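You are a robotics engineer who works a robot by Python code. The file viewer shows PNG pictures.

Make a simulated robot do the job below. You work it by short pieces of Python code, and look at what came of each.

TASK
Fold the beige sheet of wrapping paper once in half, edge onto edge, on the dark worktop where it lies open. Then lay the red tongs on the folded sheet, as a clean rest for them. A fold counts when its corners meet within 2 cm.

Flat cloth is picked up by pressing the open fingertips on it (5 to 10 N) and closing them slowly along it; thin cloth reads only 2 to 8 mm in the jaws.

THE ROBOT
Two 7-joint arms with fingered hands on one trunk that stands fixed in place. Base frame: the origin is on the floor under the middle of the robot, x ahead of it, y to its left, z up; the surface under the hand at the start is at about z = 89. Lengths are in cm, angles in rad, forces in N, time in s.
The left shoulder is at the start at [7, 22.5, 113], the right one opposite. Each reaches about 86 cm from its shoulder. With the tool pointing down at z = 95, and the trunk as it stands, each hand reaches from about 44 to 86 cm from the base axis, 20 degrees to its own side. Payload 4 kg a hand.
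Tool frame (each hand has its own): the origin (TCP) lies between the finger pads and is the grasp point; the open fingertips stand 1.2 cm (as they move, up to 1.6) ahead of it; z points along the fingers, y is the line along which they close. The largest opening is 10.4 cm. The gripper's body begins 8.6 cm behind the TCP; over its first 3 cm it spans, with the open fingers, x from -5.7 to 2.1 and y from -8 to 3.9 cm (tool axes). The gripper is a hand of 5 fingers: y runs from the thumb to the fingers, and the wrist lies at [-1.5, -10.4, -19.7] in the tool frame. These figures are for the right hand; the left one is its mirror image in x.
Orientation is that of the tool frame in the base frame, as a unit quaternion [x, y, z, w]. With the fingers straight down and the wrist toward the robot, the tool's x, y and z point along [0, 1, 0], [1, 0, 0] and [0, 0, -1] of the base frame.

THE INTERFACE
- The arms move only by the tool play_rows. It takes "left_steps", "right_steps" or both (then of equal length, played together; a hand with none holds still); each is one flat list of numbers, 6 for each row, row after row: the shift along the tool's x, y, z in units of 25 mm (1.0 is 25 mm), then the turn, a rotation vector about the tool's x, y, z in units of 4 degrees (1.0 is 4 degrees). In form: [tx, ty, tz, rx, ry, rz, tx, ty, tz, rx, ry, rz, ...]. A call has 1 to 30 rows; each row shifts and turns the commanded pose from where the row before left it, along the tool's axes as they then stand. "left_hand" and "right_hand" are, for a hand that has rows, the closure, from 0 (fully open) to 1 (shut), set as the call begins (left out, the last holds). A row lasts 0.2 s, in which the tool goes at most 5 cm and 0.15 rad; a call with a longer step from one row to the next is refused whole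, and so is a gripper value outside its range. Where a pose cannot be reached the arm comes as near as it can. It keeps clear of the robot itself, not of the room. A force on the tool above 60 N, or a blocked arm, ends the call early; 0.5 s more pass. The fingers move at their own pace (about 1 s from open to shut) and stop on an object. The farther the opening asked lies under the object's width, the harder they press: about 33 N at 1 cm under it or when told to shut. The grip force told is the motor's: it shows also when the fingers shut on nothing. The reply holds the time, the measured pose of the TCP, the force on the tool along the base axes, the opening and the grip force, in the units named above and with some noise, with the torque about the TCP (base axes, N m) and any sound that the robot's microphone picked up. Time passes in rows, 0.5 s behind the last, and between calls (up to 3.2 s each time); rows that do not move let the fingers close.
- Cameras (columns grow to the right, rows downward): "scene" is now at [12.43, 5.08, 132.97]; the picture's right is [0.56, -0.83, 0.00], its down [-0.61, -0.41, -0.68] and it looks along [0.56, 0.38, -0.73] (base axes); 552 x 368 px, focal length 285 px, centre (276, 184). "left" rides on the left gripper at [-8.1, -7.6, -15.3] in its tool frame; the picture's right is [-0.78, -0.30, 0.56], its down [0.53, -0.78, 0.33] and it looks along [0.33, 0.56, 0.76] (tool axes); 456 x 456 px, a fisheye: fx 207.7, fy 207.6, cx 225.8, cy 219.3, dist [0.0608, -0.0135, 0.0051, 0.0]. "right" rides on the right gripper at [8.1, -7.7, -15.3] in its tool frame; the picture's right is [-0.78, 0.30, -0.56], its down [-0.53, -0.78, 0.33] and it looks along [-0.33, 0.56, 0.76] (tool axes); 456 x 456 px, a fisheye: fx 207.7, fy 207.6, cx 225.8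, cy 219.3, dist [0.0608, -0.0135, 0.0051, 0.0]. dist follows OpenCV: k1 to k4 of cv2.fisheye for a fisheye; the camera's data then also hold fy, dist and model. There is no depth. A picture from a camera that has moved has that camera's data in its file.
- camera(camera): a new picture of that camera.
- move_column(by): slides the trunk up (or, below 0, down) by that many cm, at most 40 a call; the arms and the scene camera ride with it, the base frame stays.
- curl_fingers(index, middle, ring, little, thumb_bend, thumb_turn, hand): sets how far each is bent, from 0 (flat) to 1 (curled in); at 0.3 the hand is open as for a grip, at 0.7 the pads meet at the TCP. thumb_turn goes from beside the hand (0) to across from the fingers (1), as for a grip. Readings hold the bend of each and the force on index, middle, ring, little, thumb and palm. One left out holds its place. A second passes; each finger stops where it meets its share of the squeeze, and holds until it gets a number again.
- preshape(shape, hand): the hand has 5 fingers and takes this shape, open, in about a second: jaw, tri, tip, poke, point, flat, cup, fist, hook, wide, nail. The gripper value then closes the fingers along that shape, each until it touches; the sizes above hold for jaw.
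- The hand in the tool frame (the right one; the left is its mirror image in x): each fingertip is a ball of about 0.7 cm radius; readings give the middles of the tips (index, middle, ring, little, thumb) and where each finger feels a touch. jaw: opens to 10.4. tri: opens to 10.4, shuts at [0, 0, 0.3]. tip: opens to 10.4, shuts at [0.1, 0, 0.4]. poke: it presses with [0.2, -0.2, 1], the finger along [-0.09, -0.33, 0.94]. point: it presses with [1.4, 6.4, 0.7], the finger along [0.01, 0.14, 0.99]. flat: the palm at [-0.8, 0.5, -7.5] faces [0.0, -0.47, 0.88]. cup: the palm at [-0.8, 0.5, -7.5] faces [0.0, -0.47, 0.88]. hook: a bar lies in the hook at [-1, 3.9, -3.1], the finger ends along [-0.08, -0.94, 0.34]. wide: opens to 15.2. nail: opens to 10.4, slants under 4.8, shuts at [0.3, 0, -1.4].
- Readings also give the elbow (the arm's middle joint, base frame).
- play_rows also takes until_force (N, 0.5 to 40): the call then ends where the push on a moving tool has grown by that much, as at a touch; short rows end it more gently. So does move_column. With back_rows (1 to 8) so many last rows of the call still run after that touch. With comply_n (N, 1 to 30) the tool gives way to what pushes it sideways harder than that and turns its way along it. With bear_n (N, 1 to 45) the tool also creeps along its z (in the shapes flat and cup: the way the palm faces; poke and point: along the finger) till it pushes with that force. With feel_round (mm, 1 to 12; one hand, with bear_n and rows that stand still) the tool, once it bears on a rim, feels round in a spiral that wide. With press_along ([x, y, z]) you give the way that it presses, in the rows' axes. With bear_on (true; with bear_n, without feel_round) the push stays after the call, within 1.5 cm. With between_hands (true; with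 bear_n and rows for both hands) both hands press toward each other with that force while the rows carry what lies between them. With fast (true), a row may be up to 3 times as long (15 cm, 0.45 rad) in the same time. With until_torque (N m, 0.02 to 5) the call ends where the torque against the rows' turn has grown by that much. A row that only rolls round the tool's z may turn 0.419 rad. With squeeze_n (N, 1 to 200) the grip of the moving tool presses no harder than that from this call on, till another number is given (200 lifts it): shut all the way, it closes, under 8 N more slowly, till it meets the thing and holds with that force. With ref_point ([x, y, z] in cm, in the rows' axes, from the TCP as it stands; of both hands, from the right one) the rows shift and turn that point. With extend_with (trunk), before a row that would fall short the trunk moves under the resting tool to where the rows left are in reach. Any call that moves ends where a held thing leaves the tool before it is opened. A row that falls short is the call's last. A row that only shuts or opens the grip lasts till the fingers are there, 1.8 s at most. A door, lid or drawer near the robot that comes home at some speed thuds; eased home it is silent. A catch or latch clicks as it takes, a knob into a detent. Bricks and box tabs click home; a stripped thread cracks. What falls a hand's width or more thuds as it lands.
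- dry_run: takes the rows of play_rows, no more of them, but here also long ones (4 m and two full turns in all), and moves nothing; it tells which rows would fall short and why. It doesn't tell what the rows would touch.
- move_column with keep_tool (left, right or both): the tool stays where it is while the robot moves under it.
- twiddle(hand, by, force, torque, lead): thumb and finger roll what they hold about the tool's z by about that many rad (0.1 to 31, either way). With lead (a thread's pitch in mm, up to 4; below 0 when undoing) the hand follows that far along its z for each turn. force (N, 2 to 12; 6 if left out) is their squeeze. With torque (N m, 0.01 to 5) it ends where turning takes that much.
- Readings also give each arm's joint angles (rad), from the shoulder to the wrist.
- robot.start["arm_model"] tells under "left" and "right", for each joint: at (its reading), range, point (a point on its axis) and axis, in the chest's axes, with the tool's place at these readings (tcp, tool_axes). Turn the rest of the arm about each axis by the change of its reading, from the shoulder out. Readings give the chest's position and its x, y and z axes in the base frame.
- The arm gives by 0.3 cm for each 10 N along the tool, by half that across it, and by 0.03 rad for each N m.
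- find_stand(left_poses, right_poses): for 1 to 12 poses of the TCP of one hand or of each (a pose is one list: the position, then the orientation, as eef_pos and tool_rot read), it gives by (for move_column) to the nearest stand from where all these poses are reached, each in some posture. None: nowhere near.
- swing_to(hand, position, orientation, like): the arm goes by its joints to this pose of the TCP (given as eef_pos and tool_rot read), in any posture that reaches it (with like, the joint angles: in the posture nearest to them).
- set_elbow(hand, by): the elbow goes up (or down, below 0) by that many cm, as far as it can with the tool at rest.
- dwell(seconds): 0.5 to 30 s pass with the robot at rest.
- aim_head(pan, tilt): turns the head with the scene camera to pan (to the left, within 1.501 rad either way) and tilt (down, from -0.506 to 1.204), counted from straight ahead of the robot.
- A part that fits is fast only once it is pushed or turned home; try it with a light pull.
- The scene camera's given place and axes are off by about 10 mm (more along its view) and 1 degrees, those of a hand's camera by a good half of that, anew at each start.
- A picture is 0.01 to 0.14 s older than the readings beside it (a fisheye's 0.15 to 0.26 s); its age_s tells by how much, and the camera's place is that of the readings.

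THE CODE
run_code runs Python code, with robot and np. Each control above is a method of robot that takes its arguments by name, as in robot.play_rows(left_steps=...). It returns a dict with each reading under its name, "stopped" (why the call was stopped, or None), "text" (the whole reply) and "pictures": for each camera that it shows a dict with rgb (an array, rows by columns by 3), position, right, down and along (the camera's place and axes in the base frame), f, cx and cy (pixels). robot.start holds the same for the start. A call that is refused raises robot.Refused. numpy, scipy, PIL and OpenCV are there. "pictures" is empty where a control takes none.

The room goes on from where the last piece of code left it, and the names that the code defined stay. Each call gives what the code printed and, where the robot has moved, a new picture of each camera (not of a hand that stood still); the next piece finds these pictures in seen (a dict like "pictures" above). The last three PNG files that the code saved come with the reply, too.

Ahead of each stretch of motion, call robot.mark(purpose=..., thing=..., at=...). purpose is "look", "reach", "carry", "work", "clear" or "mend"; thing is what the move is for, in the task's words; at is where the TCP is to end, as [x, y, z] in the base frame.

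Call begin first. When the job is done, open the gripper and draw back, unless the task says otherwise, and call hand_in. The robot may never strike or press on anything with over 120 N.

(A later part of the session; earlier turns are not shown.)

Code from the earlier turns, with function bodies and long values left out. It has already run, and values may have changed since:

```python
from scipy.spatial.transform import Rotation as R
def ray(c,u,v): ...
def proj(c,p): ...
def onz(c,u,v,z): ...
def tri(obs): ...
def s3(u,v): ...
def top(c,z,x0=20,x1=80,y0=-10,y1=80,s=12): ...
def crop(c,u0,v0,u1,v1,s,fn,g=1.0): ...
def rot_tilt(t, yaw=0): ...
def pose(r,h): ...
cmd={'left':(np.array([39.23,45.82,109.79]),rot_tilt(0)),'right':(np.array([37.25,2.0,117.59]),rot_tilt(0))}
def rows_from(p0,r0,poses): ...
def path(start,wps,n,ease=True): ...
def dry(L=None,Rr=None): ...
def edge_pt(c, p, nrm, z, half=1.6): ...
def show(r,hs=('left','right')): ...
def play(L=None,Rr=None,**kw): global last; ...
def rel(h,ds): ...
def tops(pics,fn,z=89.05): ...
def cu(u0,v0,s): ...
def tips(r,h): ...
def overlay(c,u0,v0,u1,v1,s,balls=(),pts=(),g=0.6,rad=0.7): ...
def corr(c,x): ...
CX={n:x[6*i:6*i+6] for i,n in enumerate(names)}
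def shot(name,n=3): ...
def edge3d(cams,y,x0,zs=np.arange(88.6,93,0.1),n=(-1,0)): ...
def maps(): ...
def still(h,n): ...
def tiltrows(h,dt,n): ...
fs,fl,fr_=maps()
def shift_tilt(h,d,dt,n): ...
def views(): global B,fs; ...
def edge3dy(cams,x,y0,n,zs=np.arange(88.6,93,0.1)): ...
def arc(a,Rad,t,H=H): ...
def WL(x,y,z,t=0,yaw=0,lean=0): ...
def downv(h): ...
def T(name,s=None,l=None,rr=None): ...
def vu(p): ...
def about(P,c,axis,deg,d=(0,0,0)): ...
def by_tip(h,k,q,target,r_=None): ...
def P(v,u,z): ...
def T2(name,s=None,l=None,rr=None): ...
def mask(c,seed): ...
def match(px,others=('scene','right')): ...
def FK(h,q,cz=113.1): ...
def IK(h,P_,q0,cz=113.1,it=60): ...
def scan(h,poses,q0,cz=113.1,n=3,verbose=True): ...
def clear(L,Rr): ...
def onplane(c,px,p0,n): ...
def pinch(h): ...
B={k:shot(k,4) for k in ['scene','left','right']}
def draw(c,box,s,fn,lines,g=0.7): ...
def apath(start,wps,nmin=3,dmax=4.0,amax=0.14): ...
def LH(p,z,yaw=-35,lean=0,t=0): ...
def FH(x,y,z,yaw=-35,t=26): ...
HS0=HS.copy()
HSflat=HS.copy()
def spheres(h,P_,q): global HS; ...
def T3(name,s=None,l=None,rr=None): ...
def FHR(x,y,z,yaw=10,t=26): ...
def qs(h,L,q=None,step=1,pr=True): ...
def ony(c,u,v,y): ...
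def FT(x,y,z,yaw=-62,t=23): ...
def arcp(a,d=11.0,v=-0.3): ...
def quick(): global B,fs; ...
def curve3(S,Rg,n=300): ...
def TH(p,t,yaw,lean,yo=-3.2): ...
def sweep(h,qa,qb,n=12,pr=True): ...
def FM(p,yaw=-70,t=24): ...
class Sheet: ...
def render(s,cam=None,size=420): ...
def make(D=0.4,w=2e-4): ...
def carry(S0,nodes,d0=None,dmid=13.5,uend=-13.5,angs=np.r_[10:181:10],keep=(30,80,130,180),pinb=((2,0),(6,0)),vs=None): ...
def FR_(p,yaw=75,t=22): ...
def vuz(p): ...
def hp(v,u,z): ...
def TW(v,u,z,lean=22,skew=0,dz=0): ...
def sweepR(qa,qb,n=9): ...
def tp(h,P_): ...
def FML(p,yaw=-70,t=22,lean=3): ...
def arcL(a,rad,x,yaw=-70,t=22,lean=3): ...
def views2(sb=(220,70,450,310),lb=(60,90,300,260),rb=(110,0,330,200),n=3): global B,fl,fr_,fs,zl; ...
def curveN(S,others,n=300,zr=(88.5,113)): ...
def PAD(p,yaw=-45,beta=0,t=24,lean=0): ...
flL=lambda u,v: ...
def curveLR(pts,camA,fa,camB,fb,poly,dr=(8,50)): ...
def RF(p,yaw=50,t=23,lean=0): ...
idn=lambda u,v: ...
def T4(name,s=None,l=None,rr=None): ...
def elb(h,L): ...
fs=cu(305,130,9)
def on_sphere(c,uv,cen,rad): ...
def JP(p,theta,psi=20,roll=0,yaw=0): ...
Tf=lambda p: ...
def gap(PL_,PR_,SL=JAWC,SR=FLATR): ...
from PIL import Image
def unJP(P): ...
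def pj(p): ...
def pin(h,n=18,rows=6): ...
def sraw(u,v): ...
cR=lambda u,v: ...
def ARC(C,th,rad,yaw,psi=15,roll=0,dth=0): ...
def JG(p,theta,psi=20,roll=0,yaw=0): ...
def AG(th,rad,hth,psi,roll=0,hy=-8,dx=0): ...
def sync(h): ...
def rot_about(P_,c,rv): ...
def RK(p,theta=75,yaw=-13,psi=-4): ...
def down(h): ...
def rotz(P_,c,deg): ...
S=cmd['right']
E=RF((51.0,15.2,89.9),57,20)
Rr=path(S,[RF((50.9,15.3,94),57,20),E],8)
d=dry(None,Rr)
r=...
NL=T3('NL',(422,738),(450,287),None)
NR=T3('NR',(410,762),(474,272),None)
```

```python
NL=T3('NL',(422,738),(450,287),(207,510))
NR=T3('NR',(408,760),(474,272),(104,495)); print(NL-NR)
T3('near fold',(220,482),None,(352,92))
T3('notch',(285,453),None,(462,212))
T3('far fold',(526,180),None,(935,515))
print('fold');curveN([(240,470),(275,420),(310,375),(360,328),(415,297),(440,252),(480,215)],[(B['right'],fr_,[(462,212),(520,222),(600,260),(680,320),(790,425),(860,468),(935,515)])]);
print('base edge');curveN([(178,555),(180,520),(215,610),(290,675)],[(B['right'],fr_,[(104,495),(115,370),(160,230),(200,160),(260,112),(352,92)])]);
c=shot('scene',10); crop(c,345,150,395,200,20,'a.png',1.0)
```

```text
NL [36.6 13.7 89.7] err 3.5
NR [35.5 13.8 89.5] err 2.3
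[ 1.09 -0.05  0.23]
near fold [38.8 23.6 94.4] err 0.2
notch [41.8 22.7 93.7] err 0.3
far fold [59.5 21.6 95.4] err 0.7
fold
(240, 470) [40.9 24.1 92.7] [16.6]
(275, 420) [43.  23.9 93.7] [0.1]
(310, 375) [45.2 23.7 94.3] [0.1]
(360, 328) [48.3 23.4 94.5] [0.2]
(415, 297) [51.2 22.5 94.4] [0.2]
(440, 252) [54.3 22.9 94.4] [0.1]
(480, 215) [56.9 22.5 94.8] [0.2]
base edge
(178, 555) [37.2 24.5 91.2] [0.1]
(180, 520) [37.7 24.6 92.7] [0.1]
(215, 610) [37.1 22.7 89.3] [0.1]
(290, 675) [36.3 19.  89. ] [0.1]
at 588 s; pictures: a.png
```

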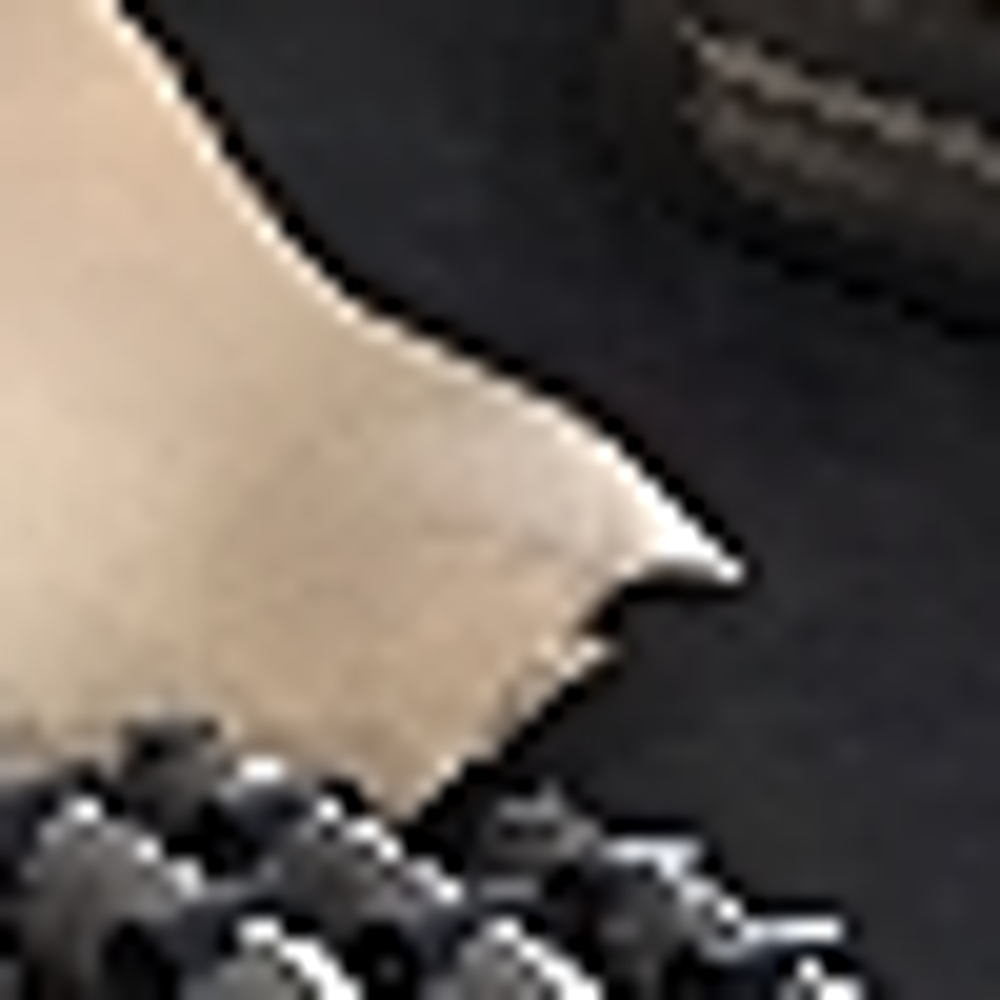

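```python
Sx=shot('scene',8); Lx=shot('left',6)
crop(Sx,85,105,225,165,8,'a.png',0.8); crop(Lx,220,360,400,456,6,'b.png',0.8)
c0c=corr(dict(robot.start['pictures']['scene']),CX['scene'])
Image.fromarray(top(Sx,90.5,26,60,40,80,24)).save('c.png')
print(robot.start['arm_model']['left'].keys() if isinstance(robot.start['arm_model']['left'],dict) else robot.start['arm_model']['left'])
print(robot.start['arm_model']['left'])
print(HS0)
```

```text
dict_keys(['at', 'range', 'point', 'axis', 'slides', 'tcp', 'tool_axes'])
{'at': [-0.27524, 1.39731, 1.00322, 2.04029, 1.51093, -1.68442, 0.32323], 'range': [[-1.15192, 2.96706], [-0.40143, 2.56563], [-2.56563, 2.56563], [0.03491, 2.51327], [-2.86234, 2.86234], [-2.00713, 2.00713], [-3.00197, 3.00197]], 'point': [[6.98, 15.48, 0.01], [6.98, 22.48, 0.01], [6.52, 32.23, -1.63], [6.92, 55.27, -4.16], [14.3, 54.03, 2.66], [28.71, 47.37, 16.53], [32.02, 47.37, 12.14]], 'axis': [[0.0, -1.0, -0.0002], [0.9624, 0.0001, -0.2717], [0.0469, -0.985, 0.1659], [0.6676, -0.0926, -0.7387], [-0.6839, 0.3159, -0.6577], [-0.2538, -0.9481, -0.1916], [-0.6021, -0.0002, 0.7985]], 'slides': [False, False, False, False, False, False, False], 'tcp': [39.16, 45.87, -3.2], 'tool_axes': [[0.0002, 1.0, 0.0004], [1.0, -0.0002, 0.0003], [0.0003, 0.0004, -1.0]]}
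[[  0.6   3.    0.3   1. ]
 [  0.   -3.    0.2   1. ]
 [  0.6   4.   -4.    1.2]
 [ -1.1   2.   -4.    1.2]
 [ -2.8   1.8  -4.3   1.2]
 [ -4.3   1.5  -5.5   1.2]
 [  0.7   2.5  -8.    1.5]
 [ -1.1   2.5  -8.    1.5]
 [ -2.9   2.3  -8.3   1.5]
 [ -4.5   2.   -9.    1.5]
 [  0.   -4.   -4.    1.2]
 [  0.   -4.5  -7.5   1.8]
 [  0.   -1.  -10.5   2.6]
 [ -3.5  -1.  -10.5   2.6]
 [  0.   -4.5 -12.5   2.6]
 [ -3.5  -4.5 -12.5   2.6]
 [ -1.5  -7.  -15.5   4. ]
 [ -1.5 -10.4 -19.7   5.5]
 [  8.6  -8.6 -16.5   2.8]
 [  4.   -9.  -17.    1.5]]
at 588 s; pictures: a.png, b.png, c.png
```

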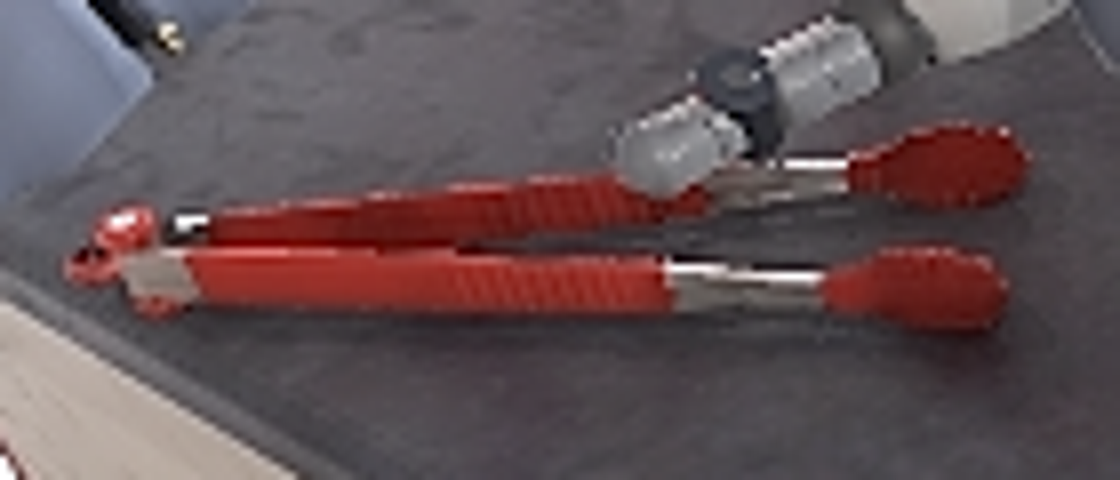

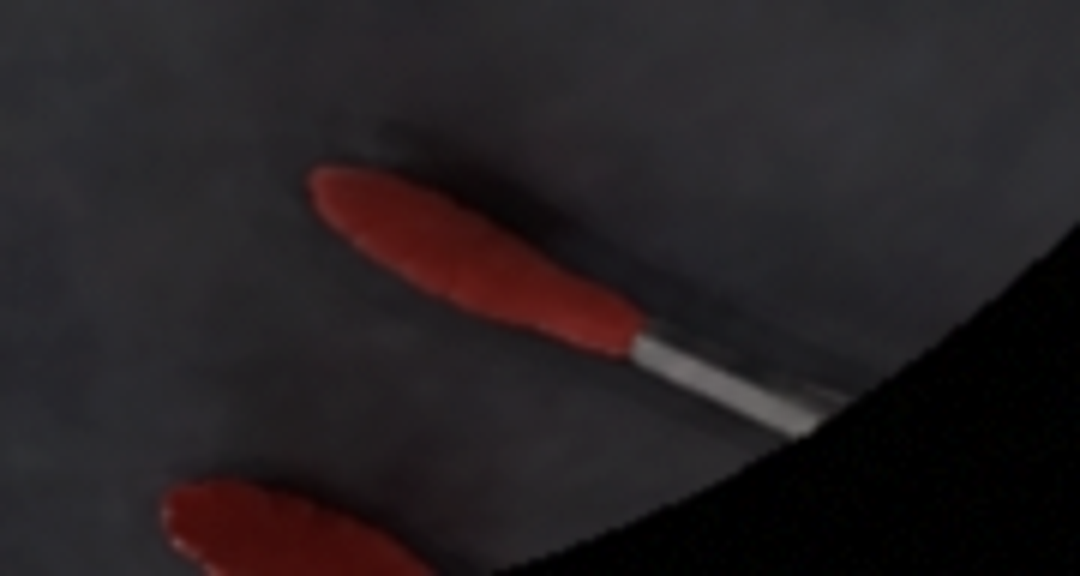

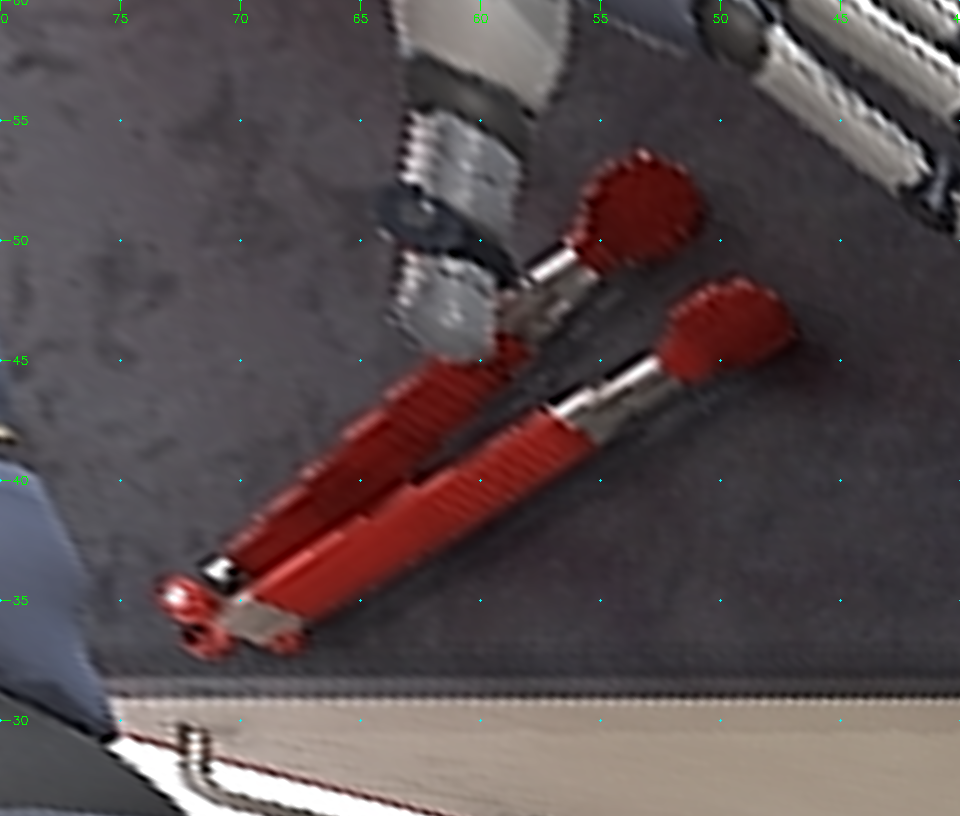

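```python
def GP(p,phi,lean=0,roll=0):
    f=np.radians(phi); y=np.array([np.cos(f),np.sin(f),0]); z=np.array([0,0,-1.]); x=np.cross(y,z)
    q=R.from_matrix(np.c_[x,y,z])*R.from_rotvec(np.radians([roll,0,0]))*R.from_rotvec(np.radians([0,lean,0]))
    return (np.array(p,float),q)
cz=r['chest position'][2]
q0=r['left_joint angles']; print(q0)
def chain(P_list,q):
    prev=P_list[0]; out=[]
    for P_ in P_list[1:]:
        mm=9; ee=0
        for X in apath(prev,[P_],6):
            q,e,m,pts=IK('left',X,q,cz,it=15); mm=min(mm,m.min()); ee=max(ee,e)
        print(np.round(P_[0],0),np.round(q,2),'err',round(ee,2),'margin',round(mm,2),'elbow',np.round(pts[3],0),'wrist',np.round(pts[5],0)); prev=P_
    return q
for ph_end in (90,80,-90):
    print('end',ph_end)
    mids=[GP((46,42,101),(39+ph_end)/2)]
    chain([cmd['left'],GP((42,50,103),-20),GP((41.5,60.5,100),39),GP((41.5,60.5,90.7),39),GP((41.5,60.5,99),39)]+mids+[GP((48,28,99),ph_end),GP((48,28,91),ph_end)],q0)
print('opt2'); chain([cmd['left'],GP((41.5,60.5,100),-141),GP((41.5,60.5,90.7),-141)],q0)
print(robot.find_stand(left_poses=[[41.5,60.5,90.7]+list(GP((0,0,0),-141)[1].as_quat())])['text'])
print(robot.find_stand(left_poses=[[48,28,91]+list(GP((0,0,0),90)[1].as_quat()),[41.5,60.5,90.7]+list(GP((0,0,0),39)[1].as_quat())])['text'])
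```

```text
[1.04, 1.192, -0.803, 1.529, 2.142, -1.792, -1.354]
end 90
[ 42.  50. 103.] [ 1.08  1.81 -0.89  1.82  1.92 -1.12 -0.31] err 0.0 margin 0.27 elbow [  2.  55. 117.] wrist [ 33.  55. 123.]
[ 42.  60. 100.] [ 0.9   1.87 -0.87  1.84  1.3  -1.1   0.84] err 0.0 margin 0.64 elbow [  1.  54. 119.] wrist [ 32.  55. 120.]
[42. 60. 91.] [ 0.83  1.84 -1.08  1.86  1.12 -0.87  1.01] err 0.0 margin 0.65 elbow [  2.  55. 119.] wrist [ 32.  55. 110.]
[42. 60. 99.] [ 0.89  1.87 -0.89  1.85  1.28 -1.07  0.85] err 0.0 margin 0.65 elbow [  1.  54. 119.] wrist [ 32.  55. 119.]
[ 46.  42. 101.] [ 1.62  1.3  -1.38  2.09  1.05 -1.95  1.74] err 0.01 margin 0.06 elbow [ 18.  54. 114.] wrist [ 40.  33. 121.]
[48. 28. 99.] [ 2.25  0.64 -2.28  1.91  1.68 -1.74  2.6 ] err 0.01 margin 0.09 elbow [ 29.  41. 130.] wrist [ 46.  18. 119.]
[48. 28. 91.] [ 2.03  0.66 -2.24  1.92  1.52 -1.69  2.71] err 0.0 margin 0.28 elbow [ 32.  41. 124.] wrist [ 46.  18. 111.]
end 80
[ 42.  50. 103.] [ 1.08  1.81 -0.89  1.82  1.92 -1.12 -0.31] err 0.0 margin 0.27 elbow [  2.  55. 117.] wrist [ 33.  55. 123.]
[ 42.  60. 100.] [ 0.9   1.87 -0.87  1.84  1.3  -1.1   0.84] err 0.0 margin 0.64 elbow [  1.  54. 119.] wrist [ 32.  55. 120.]
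[42. 60. 91.] [ 0.83  1.84 -1.08  1.86  1.12 -0.87  1.01] err 0.0 margin 0.65 elbow [  2.  55. 119.] wrist [ 32.  55. 110.]
[42. 60. 99.] [ 0.89  1.87 -0.89  1.85  1.28 -1.07  0.85] err 0.0 margin 0.65 elbow [  1.  54. 119.] wrist [ 32.  55. 119.]
[ 46.  42. 101.] [ 1.5   1.32 -1.23  2.11  1.03 -1.92  1.64] err 0.01 margin 0.09 elbow [ 17.  54. 113.] wrist [ 39.  34. 121.]
[48. 28. 99.] [ 2.26  0.69 -2.26  1.98  1.58 -1.71  2.48] err 0.01 margin 0.1 elbow [ 28.  42. 129.] wrist [ 45.  18. 119.]
[48. 28. 91.] [ 2.03  0.7  -2.23  2.    1.41 -1.67  2.59] err 0.0 margin 0.3 elbow [ 31.  43. 124.] wrist [ 45.  18. 111.]
end -90
[ 42.  50. 103.] [ 1.08  1.81 -0.89  1.82  1.92 -1.12 -0.31] err 0.0 margin 0.27 elbow [  2.  55. 117.] wrist [ 33.  55. 123.]
[ 42.  60. 100.] [ 0.9   1.87 -0.87  1.84  1.3  -1.1   0.84] err 0.0 margin 0.64 elbow [  1.  54. 119.] wrist [ 32.  55. 120.]
[42. 60. 91.] [ 0.83  1.84 -1.08  1.86  1.12 -0.87  1.01] err 0.0 margin 0.65 elbow [  2.  55. 119.] wrist [ 32.  55. 110.]
[42. 60. 99.] [ 0.89  1.87 -0.89  1.85  1.28 -1.07  0.85] err 0.0 margin 0.65 elbow [  1.  54. 119.] wrist [ 32.  55. 119.]
[ 46.  42. 101.] [ 0.99  1.61 -0.78  1.91  1.75 -1.13 -0.14] err 0.0 margin 0.58 elbow [  8.  56. 115.] wrist [ 37.  48. 121.]
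[48. 28. 99.] [ 1.13  1.06 -0.8   1.68  1.94 -1.61 -0.94] err 0.0 margin 0.4 elbow [ 23.  51. 107.] wrist [ 50.  38. 119.]
[48. 28. 91.] [ 0.97  1.08 -0.84  1.69  1.88 -1.46 -1.06] err 0.0 margin 0.41 elbow [ 22.  51. 105.] wrist [ 50.  38. 111.]
opt2
[ 42.  60. 100.] [ 2.02  1.03 -2.32  0.64  2.14 -2.01 -2.9 ] err 7.11 margin 0.0 elbow [ 24.  50. 120.] wrist [ 51.  66. 120.]
[42. 60. 91.] [ 1.8   1.07 -2.25  0.69  2.16 -1.99 -2.91] err 6.16 margin 0.0 elbow [ 24.  51. 116.] wrist [ 51.  66. 110.]
by: None
by: -10.0
at 588 s; pictures: scene
```

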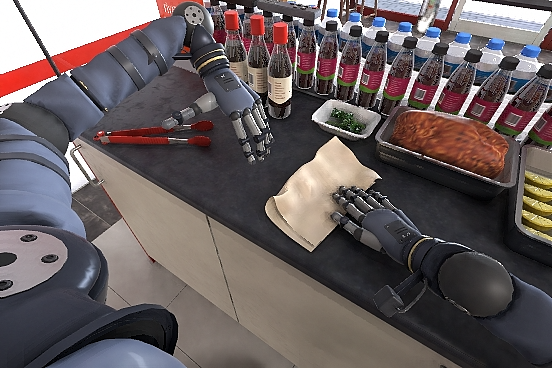

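```python
def lowest(h,L):
    q=r[h+'_joint angles']; out=[]
    for P_ in L:
        q,e,m,pts=IK(h,P_,q,r['chest position'][2],it=15); c,ra=spheres(h,P_,q); z=c[:,2]-ra
        ok=(c[:,0]+ra*0.5>33.3); z=np.where(ok,z,200); i=np.argsort(z)[:1]; j=len(z)-7+np.argmin(z[-7:])
        out.append((int(i[0]),round(float(z[i[0]]),1),round(float(z[j]),1)))
    return out
S=cmd['right']; m0=tp('right',S)[1]; print(m0)
S1=(S[0]+[0,0,-0.5],S[1])
E=rotz(S1,m0,7); E=(E[0]+[0.8,10.3,0],E[1])
Hh=GP((41.3,61.3,99.5),39)
L=apath(cmd['left'],[GP((43,46,102),-45),Hh],20,amax=0.145); n=len(L); print(n)
Rr=[S1]*3+path(S1,[E],n-6)+[E]*3
print(dry(L,Rr)[:900]); clear(L,Rr); print(lowest('right',Rr)[::3]); print(elb('right',Rr)); print(HSflat)
```

```text
[50.93 15.16 89.9 ]
23
every row is in reach
left fingertips at the last pose, as now bent (base frame): [[46.1, 64.4, 99.1], [45.2, 65.9, 99.0], [44.3, 67.2, 99.4], [42.9, 68.2, 101.3], [45.9, 51.1, 107.4]]
right fingertips at the last pose, as now bent (base frame): [[49.4, 25.6, 89.5], [51.9, 25.5, 89.3], [53.4, 23.7, 89.5], [54.3, 20.4, 89.9], [44.8, 22.7, 90.2]]
gap between the arms: [18.8, 19.4, 20.2, 20.9, 21.6, 22.4, 23.2, 24.0, 24.8, 25.6, 26.3, 27.2, 28.1, 29.0, 30.0, 30.9, 31.9, 32.8, 33.2, 33.0, 33.1, 33.2, 33.2] 
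lowest non-tip part: 87.1
[(3, 87.1, 90.0), (3, 87.1, 88.6), (3, 87.1, 88.9), (3, 87.1, 88.7), (3, 87.1, 89.6), (3, 87.1, 90.5), (3, 87.1, 91.2), (3, 87.1, 91.4)]
([[30.0, -37.0, 94.0], [30.0, -36.0, 93.0], [31.0, -35.0, 94.0], [32.0, -33.0, 94.0], [33.0, -31.0, 95.0], [34.0, -30.0, 96.0], [35.0, -29.0, 97.0], [35.0, -28.0, 97.0], [35.0, -28.0, 97.0]], array([ 1.03,  0.24, -1.42,  1.74, -2.49,  0.74, -2.65]), np.float64(0.0))
[[  1.1   9.4  -2.3   1. ]
 [  4.4   5.4  -4.6   1.2]
 [  0.8   6.   -4.5   1. ]
 [ -1.1   2.   -4.    1.2]
 [ -2.8   1.8  -4.3   1.2]
 [ -4.3   1.5  -5.5   1.2]
 [  0.7   2.5  -8.    1.5]
 [ -1.1   2.5  -8.    1.5]
 [ -2.9   2.3  -8.3   1.5]
 [ -4.5   2.   -9.    1.5]
 [  3.5   2.   -7.    1.5]
 [  2.   -2.  -10.    1.8]
 [  0.   -1.  -10.5   2.6]
 [ -3.5  -1.  -10.5   2.6]
 [  0.   -4.5 -12.5   2.6]
 [ -3.5  -4.5 -12.5   2.6]
 [ -1.5  -7.  -15.5   4. ]
 [ -1.5 -10.4 -19.7   5.5]
 [  8.6  -8.6 -16.5   2.8]
 [  4.   -9.  -17.    1.5]]
at 588 s; pictures: scene
```

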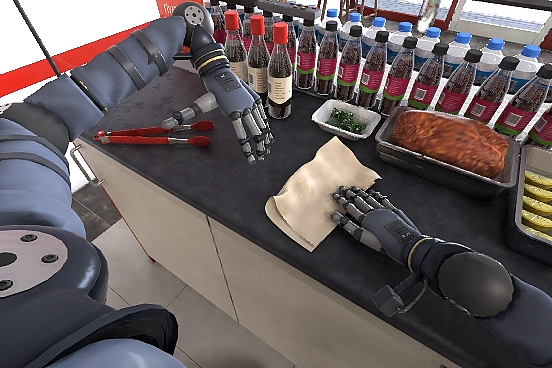

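```python
robot.mark(purpose='carry',thing='sheet of wrapping paper',at=[float(x) for x in E[0]])
r=robot.set_elbow(hand='right',by=5); print(r['right_elbow'],r['right_joint angles'],r['stopped']); 
d=dry(L,Rr); print(d[:100])
if 'short' not in d:
    r=play(L,Rr,left_hand=0.25); show(r); print(tips(r,'right'),tips(r,'left'),r['left_shape'])
views2((200,70,420,260),(100,130,380,400),(120,40,330,220),4)
```

```text
[33.33, -37.76, 100.22] [1.108, 0.531, -1.543, 2.044, -2.677, 0.754, -2.33] None
every row is in reach
left fingertips at the last pose, as now bent (base frame): [[46.1, 64.4, 99.1
t 593.8 stopped None
left pos [41.25 61.33 99.37] cmd [41.3 61.3 99.5] roterr deg [-0.1  -0.21 -0.34] F [0.1, -0.3, -0.1] M [0.02, 0.0, 0.02] w 7.74 gf 0.0
   ff [0.0, 0.0, 0.1, 0.0, 0.1, 0.1] tips [[-0.56, 4.62, 0.4], [1.1, 4.51, 0.48], [2.65, 4.76, -0.08], [4.23, 4.79, -1.41], [0.0, -4.69, 0.3]] elbow [1.18, 53.88, 122.22]
right pos [46.8  17.75 84.14] cmd [46.76 17.64 83.88] roterr deg [ 0.62 -0.36 -0.1 ] F [0.3, -1.0, 4.9] M [0.39, -0.2, 0.03] w 0.0 gf 0.1
   ff [0.0, 0.0, 0.0, 0.0, 0.0, 0.0] tips [[1.24, 9.67, -2.34], [-1.1, 10.54, -2.12], [-3.19, 9.84, -2.49], [-5.55, 7.52, -3.69], [4.01, 5.66, -4.62]] elbow [36.69, -28.92, 100.96]
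[[49.3  25.68 89.75]
 [51.79 25.45 89.85]
 [53.32 23.82 89.95]
 [54.3  20.45 90.26]
 [44.8  22.8  90.46]] [[ 45.21  63.78  98.98]
 [ 44.09  65.01  98.89]
 [ 43.31  66.37  99.45]
 [ 42.34  67.63 100.77]
 [ 37.59  58.4   99.06]] jaw
at 594 s; pictures: scene, right, left, a.png, b.png, c.png
```

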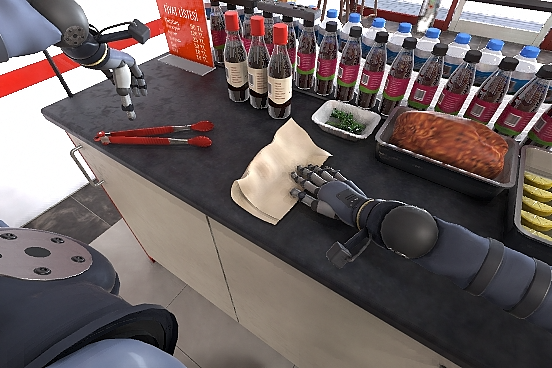

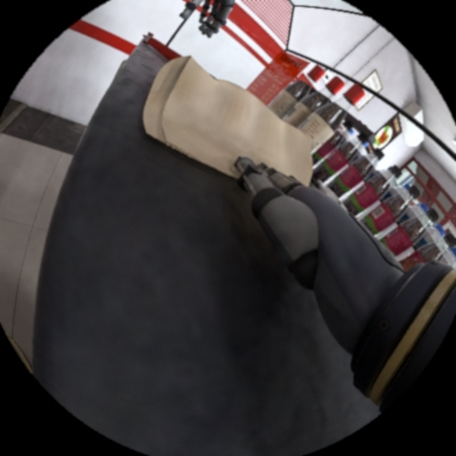

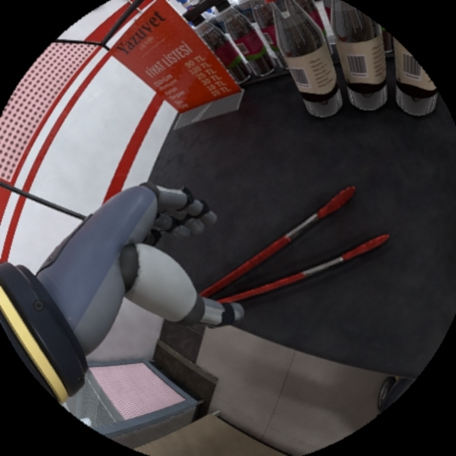

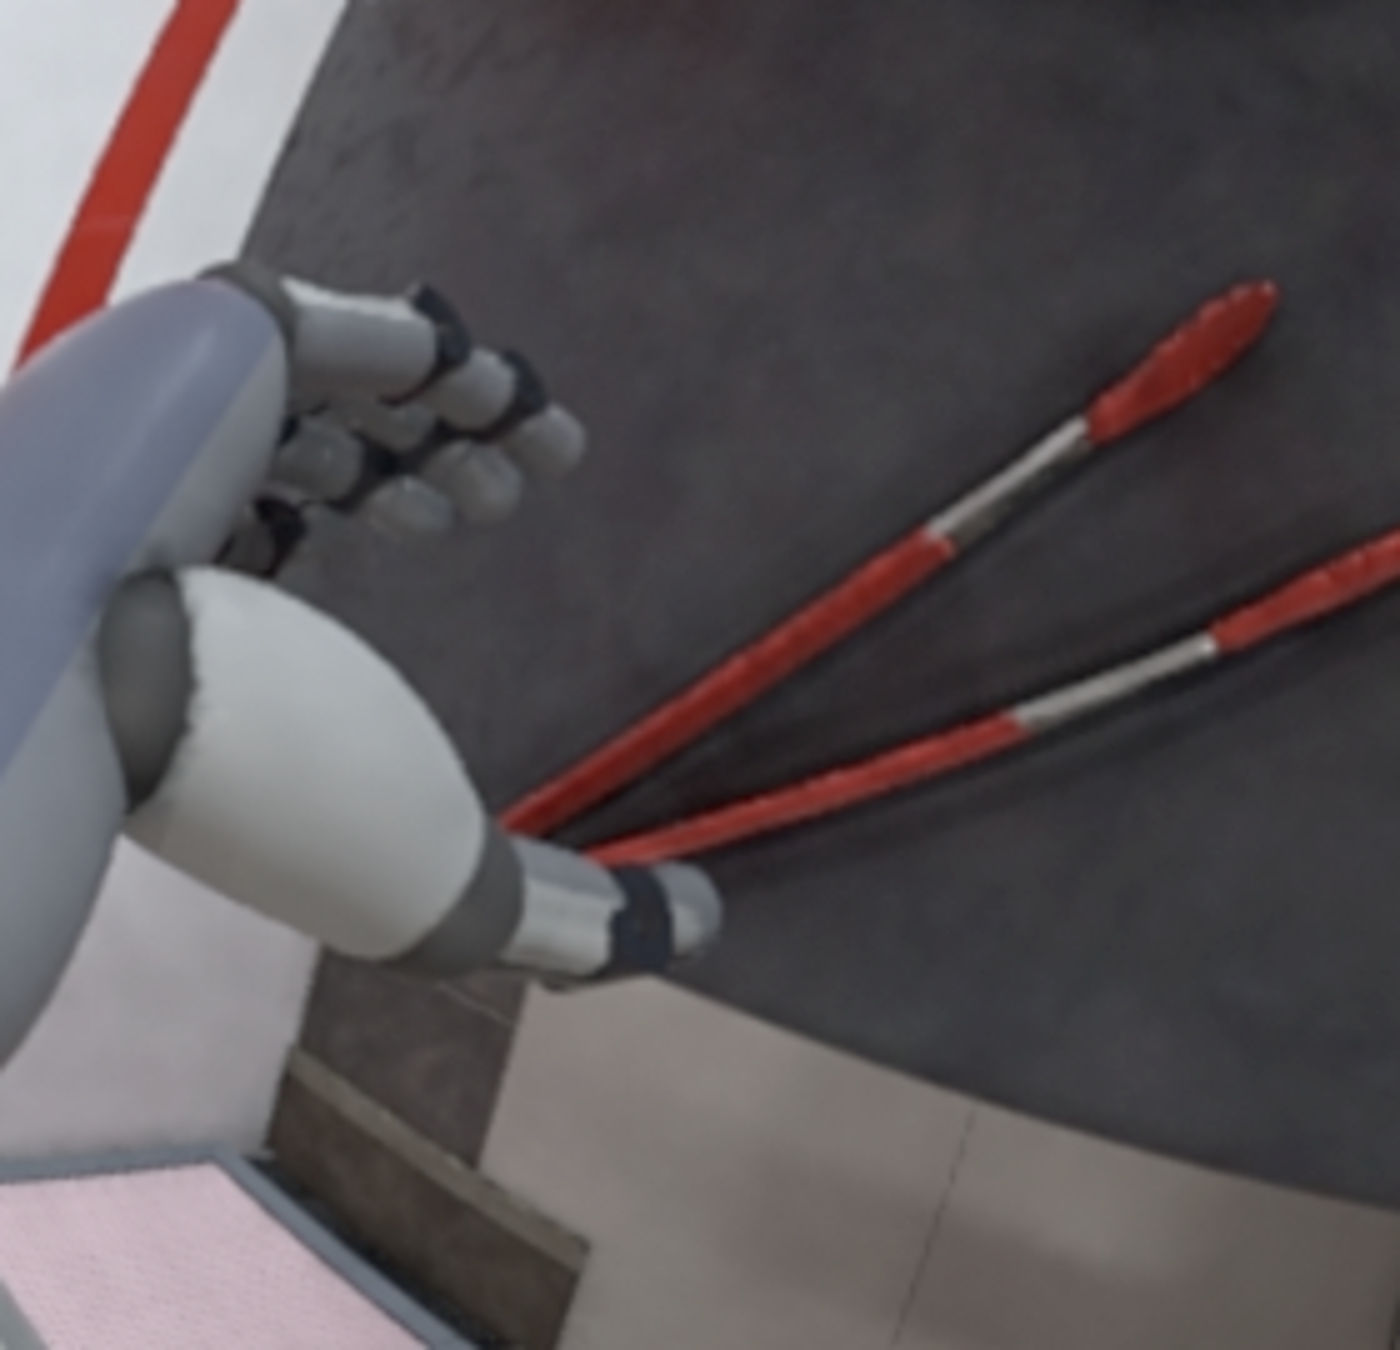

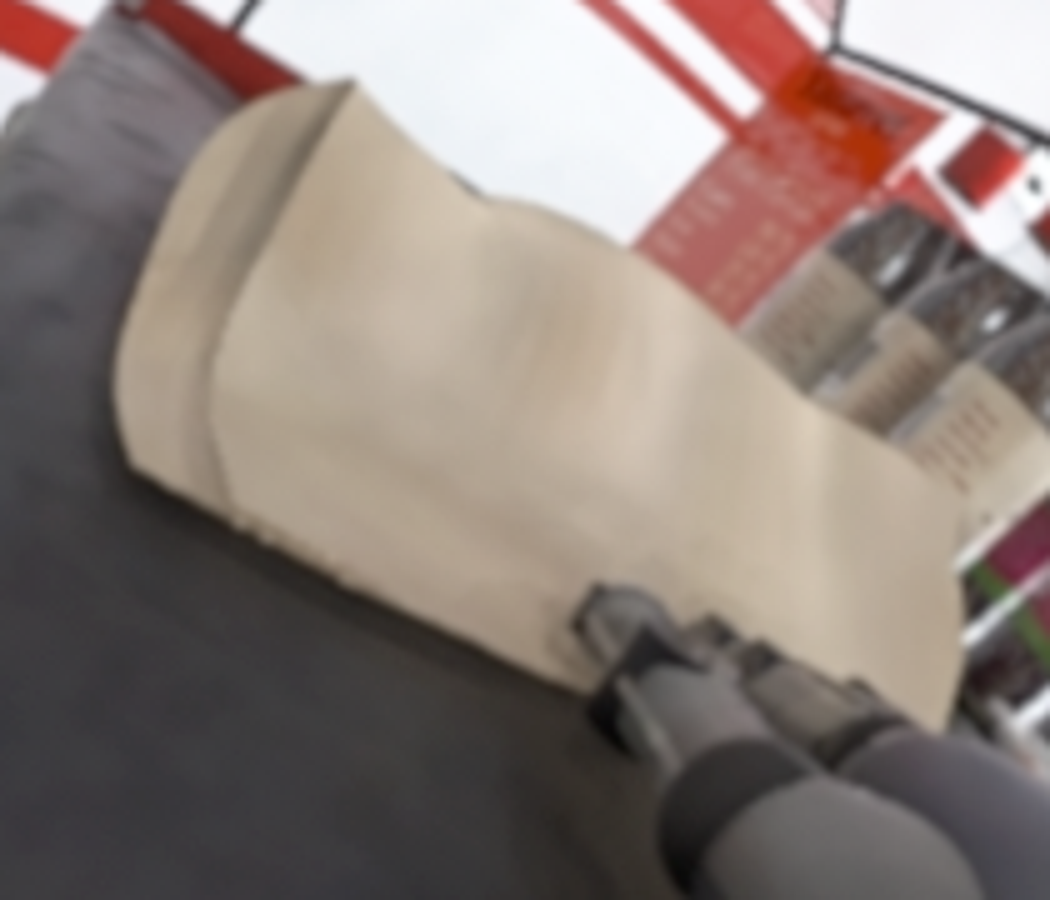

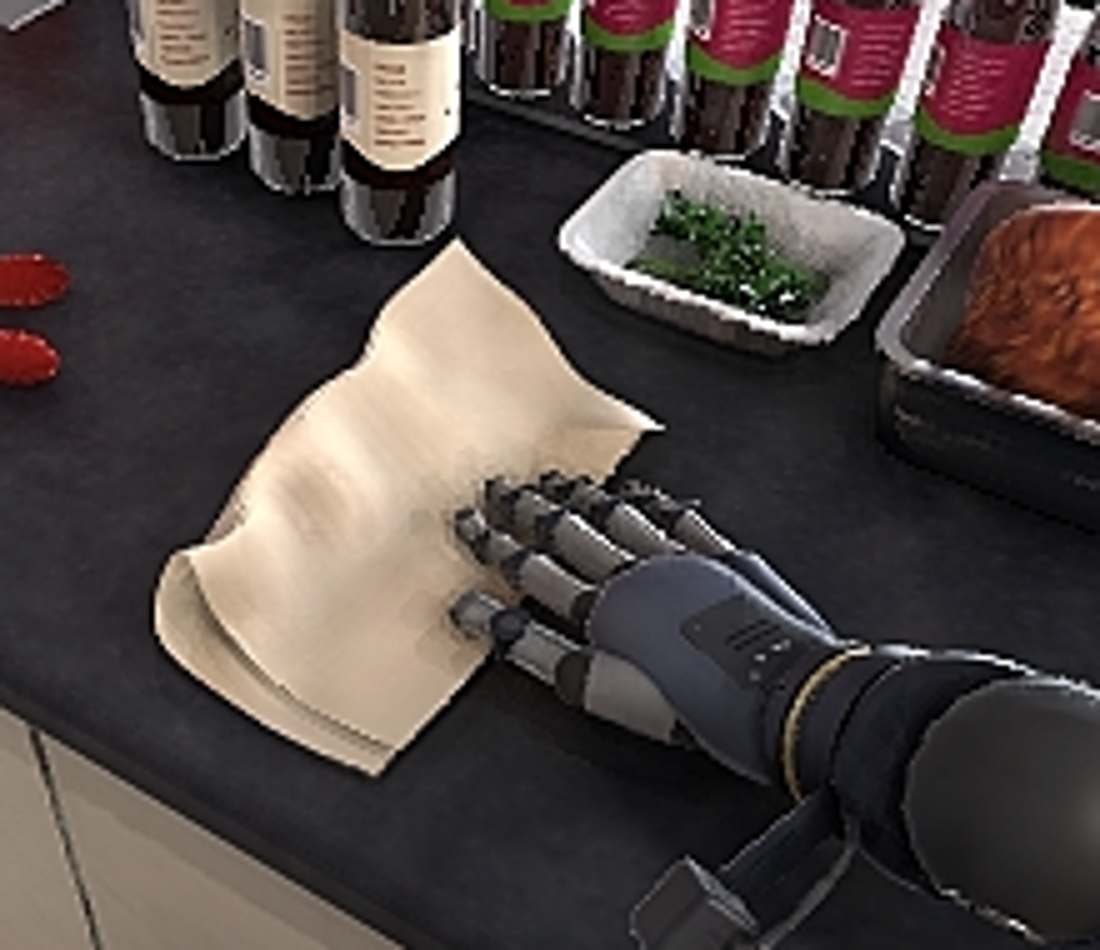

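```python
NL=T3('NL',(397,751),None,(238,523)); NR=T3('NR',(377,778),None,(127,466)); print(NL-NR,np.linalg.norm(NL-NR))
T3('near fold',(189,551),None,(354,78)); T3('far fold',(458,238),None,(965,530))
for z in (89.3,90,91): print(z,np.round(onz(B['scene'],*fs(663,428),z),1),np.round(onz(B['scene'],*fs(640,436),z),1))
Sx=shot('scene',8); Lx=shot('left',6)
crop(Sx,85,105,225,165,8,'a.png',0.8); crop(Lx,190,170,400,320,6,'b.png',0.7)
crop(Sx,300,130,350,180,20,'c.png',1.0)
```

```text
NL [38.  21.8 89.8] err 2.3
NR [36.4 21.7 89.9] err 1.6
[ 1.58  0.11 -0.18] 1.5982382076860089
near fold [38.3 31.5 94.5] err 0.5
far fold [60.5 32.8 95.5] err 2.1
89.3 [60.2 21.7 89.3] [59.1 22.3 89.3]
90 [59.4 21.4 90. ] [58.4 22.  90. ]
91 [58.3 21.  91. ] [57.3 21.6 91. ]
at 594 s; pictures: a.png, b.png, c.png
```

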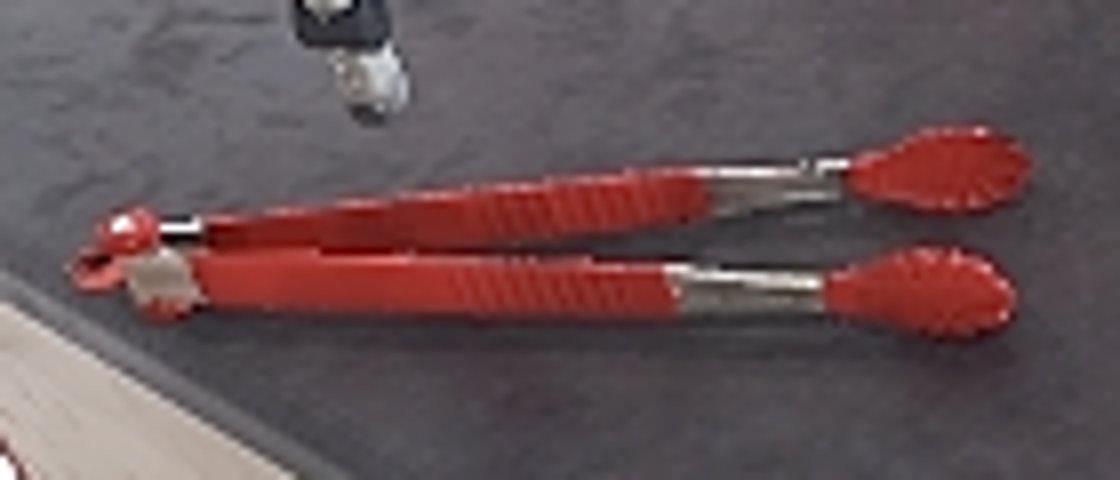

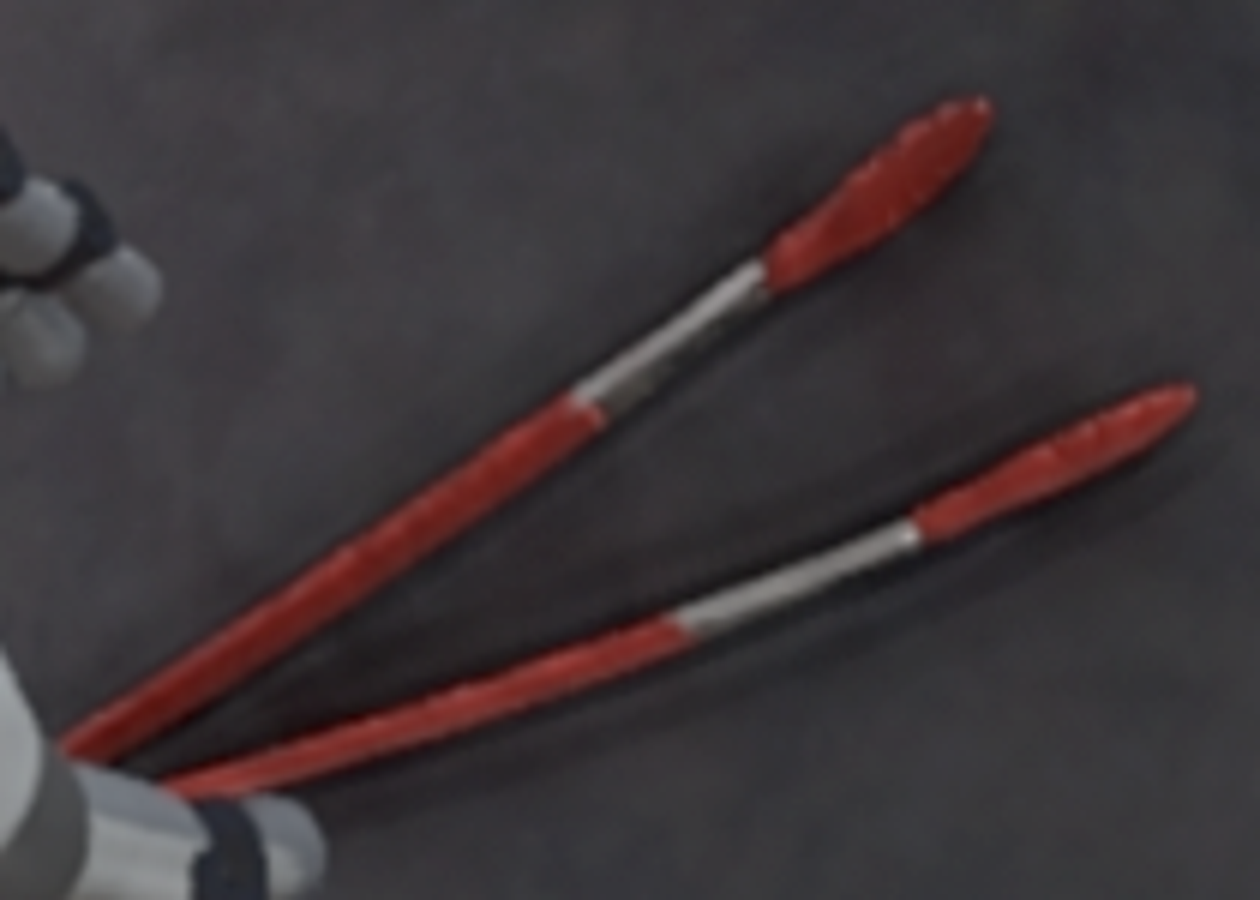

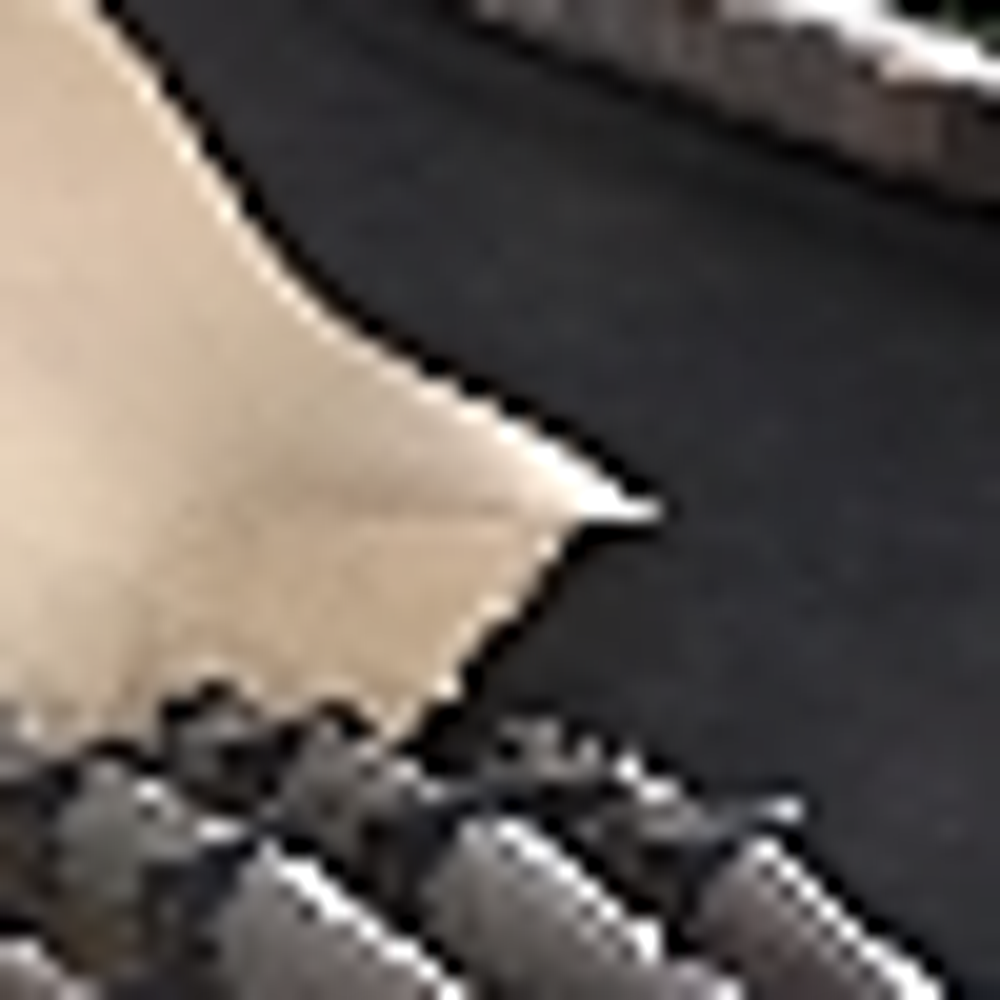

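```python
f8=cu(85,105,8); f6=cu(190,170,6)
def TT(n,s,l):
    p,e=tri([(Sx,*f8(*s)),(Lx,*f6(*l))]); print(n,np.round(p,1),np.round(np.abs(e).max(),1),'| left on z=90.7',np.round(onz(Lx,*f6(*l),90.7),1),'scene',np.round(onz(Sx,*f8(*s),90.7),1)); return p
a1=TT('near tip',(1018,297),(1198,392)); a2=TT('near spoon start',(825,293),(917,530)); a3=TT('near handle end',(672,290),(683,628))
b1=TT('far tip',(1032,166),(995,103)); b2=TT('far spoon start',(848,178),(770,275)); b3=TT('far handle end',(705,195),(590,410))
for n,uv in [('near',(200,785)),('near',(440,712)),('far',(85,752)),('far',(330,590))]: print(n,np.round(onz(Lx,*f6(*uv),90.8),1))
print('top knob',[np.round(onz(Sx,*f8(127,228),z),1) for z in (92,92.4)],'bottom knob',np.round(onz(Sx,*f8(165,305),89.3),1),'ring end',np.round(onz(Sx,*f8(70,268),90.8),1))
print('spoon bottoms',np.round(onz(Sx,*f8(950,340),89.0),1),np.round(onz(Sx,*f8(958,213),89.0),1))
```

```text
near tip [47.7 47.2 90.5] 0.5 | left on z=90.7 [47.7 47.2 90.7] scene [47.4 47.  90.7]
near spoon start [44.6 51.9 90.6] 0.7 | left on z=90.7 [44.6 51.9 90.7] scene [44.4 51.9 90.7]
near handle end [42.1 55.9 90.6] 0.5 | left on z=90.7 [42.2 55.8 90.7] scene [42.  55.8 90.7]
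far tip [53.  51.4 90.4] 1.2 | left on z=90.7 [53.  51.3 90.7] scene [52.6 51.1 90.7]
far spoon start [49.1 55.4 90.7] 0.8 | left on z=90.7 [49.2 55.4 90.7] scene [48.9 55.5 90.7]
far handle end [46.  58.6 90.6] 0.5 | left on z=90.7 [46.  58.5 90.7] scene [45.9 58.6 90.7]
near [36.5 65.2 90.8]
near [39.6 60.1 90.8]
far [36.2 68.5 90.8]
far [41.4 63.3 90.8]
top knob [array([34.3, 70.1, 92. ]), array([34. , 69.4, 92.4])] bottom knob [34.1 69.9 89.3] ring end [32.8 71.6 90.8]
spoon bottoms [46.2 49.  89. ] [51.  53.2 89. ]
at 594 s; pictures: none, as the robot has not moved
```

```python
Pr=pose(r,'right'); cr=B['right']
def rview(P_,pts):
    # points as the right camera would see them from pose P_
    return [np.round(proj(cr,Pr[0]+Pr[1].apply(P_[1].inv().apply(np.array(p,float)-P_[0])))).astype(int).tolist() for p in pts]
pts=[(36.4,21.7,89.5),(60,21.5,89.5),(60.5,21,94.5)]
for p,yaw,t in [((51,17,96),50,20),((53,14,98),50,20),((55,13,99),45,24),((56,12,100),45,28),((56,12,98),40,15),((57,14,101),50,20),((58,10,98),45,20),((60,12,101),45,20)]:
    P_=RF(p,yaw,t); print(p,yaw,t,rview(P_,pts),np.round(P_[0]+P_[1].apply([8.1,-7.7,-15.3]),0))
im=cr['rgb'].copy(); Image.fromarray(im[100:400,150:450]).resize((900,900)).save('a.png')
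```

```text
(51, 17, 96) 50 20 [[115, 166], [256, 193], [280, 177]] [ 30.   6. 102.]
(53, 14, 98) 50 20 [[88, 158], [234, 186], [256, 169]] [ 32.   3. 104.]
(55, 13, 99) 45 24 [[57, 165], [213, 186], [236, 167]] [ 33.   4. 104.]
(56, 12, 100) 45 28 [[42, 164], [200, 190], [222, 170]] [ 34.   3. 103.]
(56, 12, 98) 40 15 [[49, 165], [212, 165], [235, 147]] [ 34.   5. 106.]
(57, 14, 101) 50 20 [[47, 175], [207, 195], [229, 177]] [ 36.   3. 107.]
(58, 10, 98) 45 20 [[34, 137], [199, 162], [221, 143]] [ 36.   1. 104.]
(60, 12, 101) 45 20 [[12, 172], [185, 183], [207, 163]] [ 38.   3. 107.]
at 594 s; pictures: a.png
```

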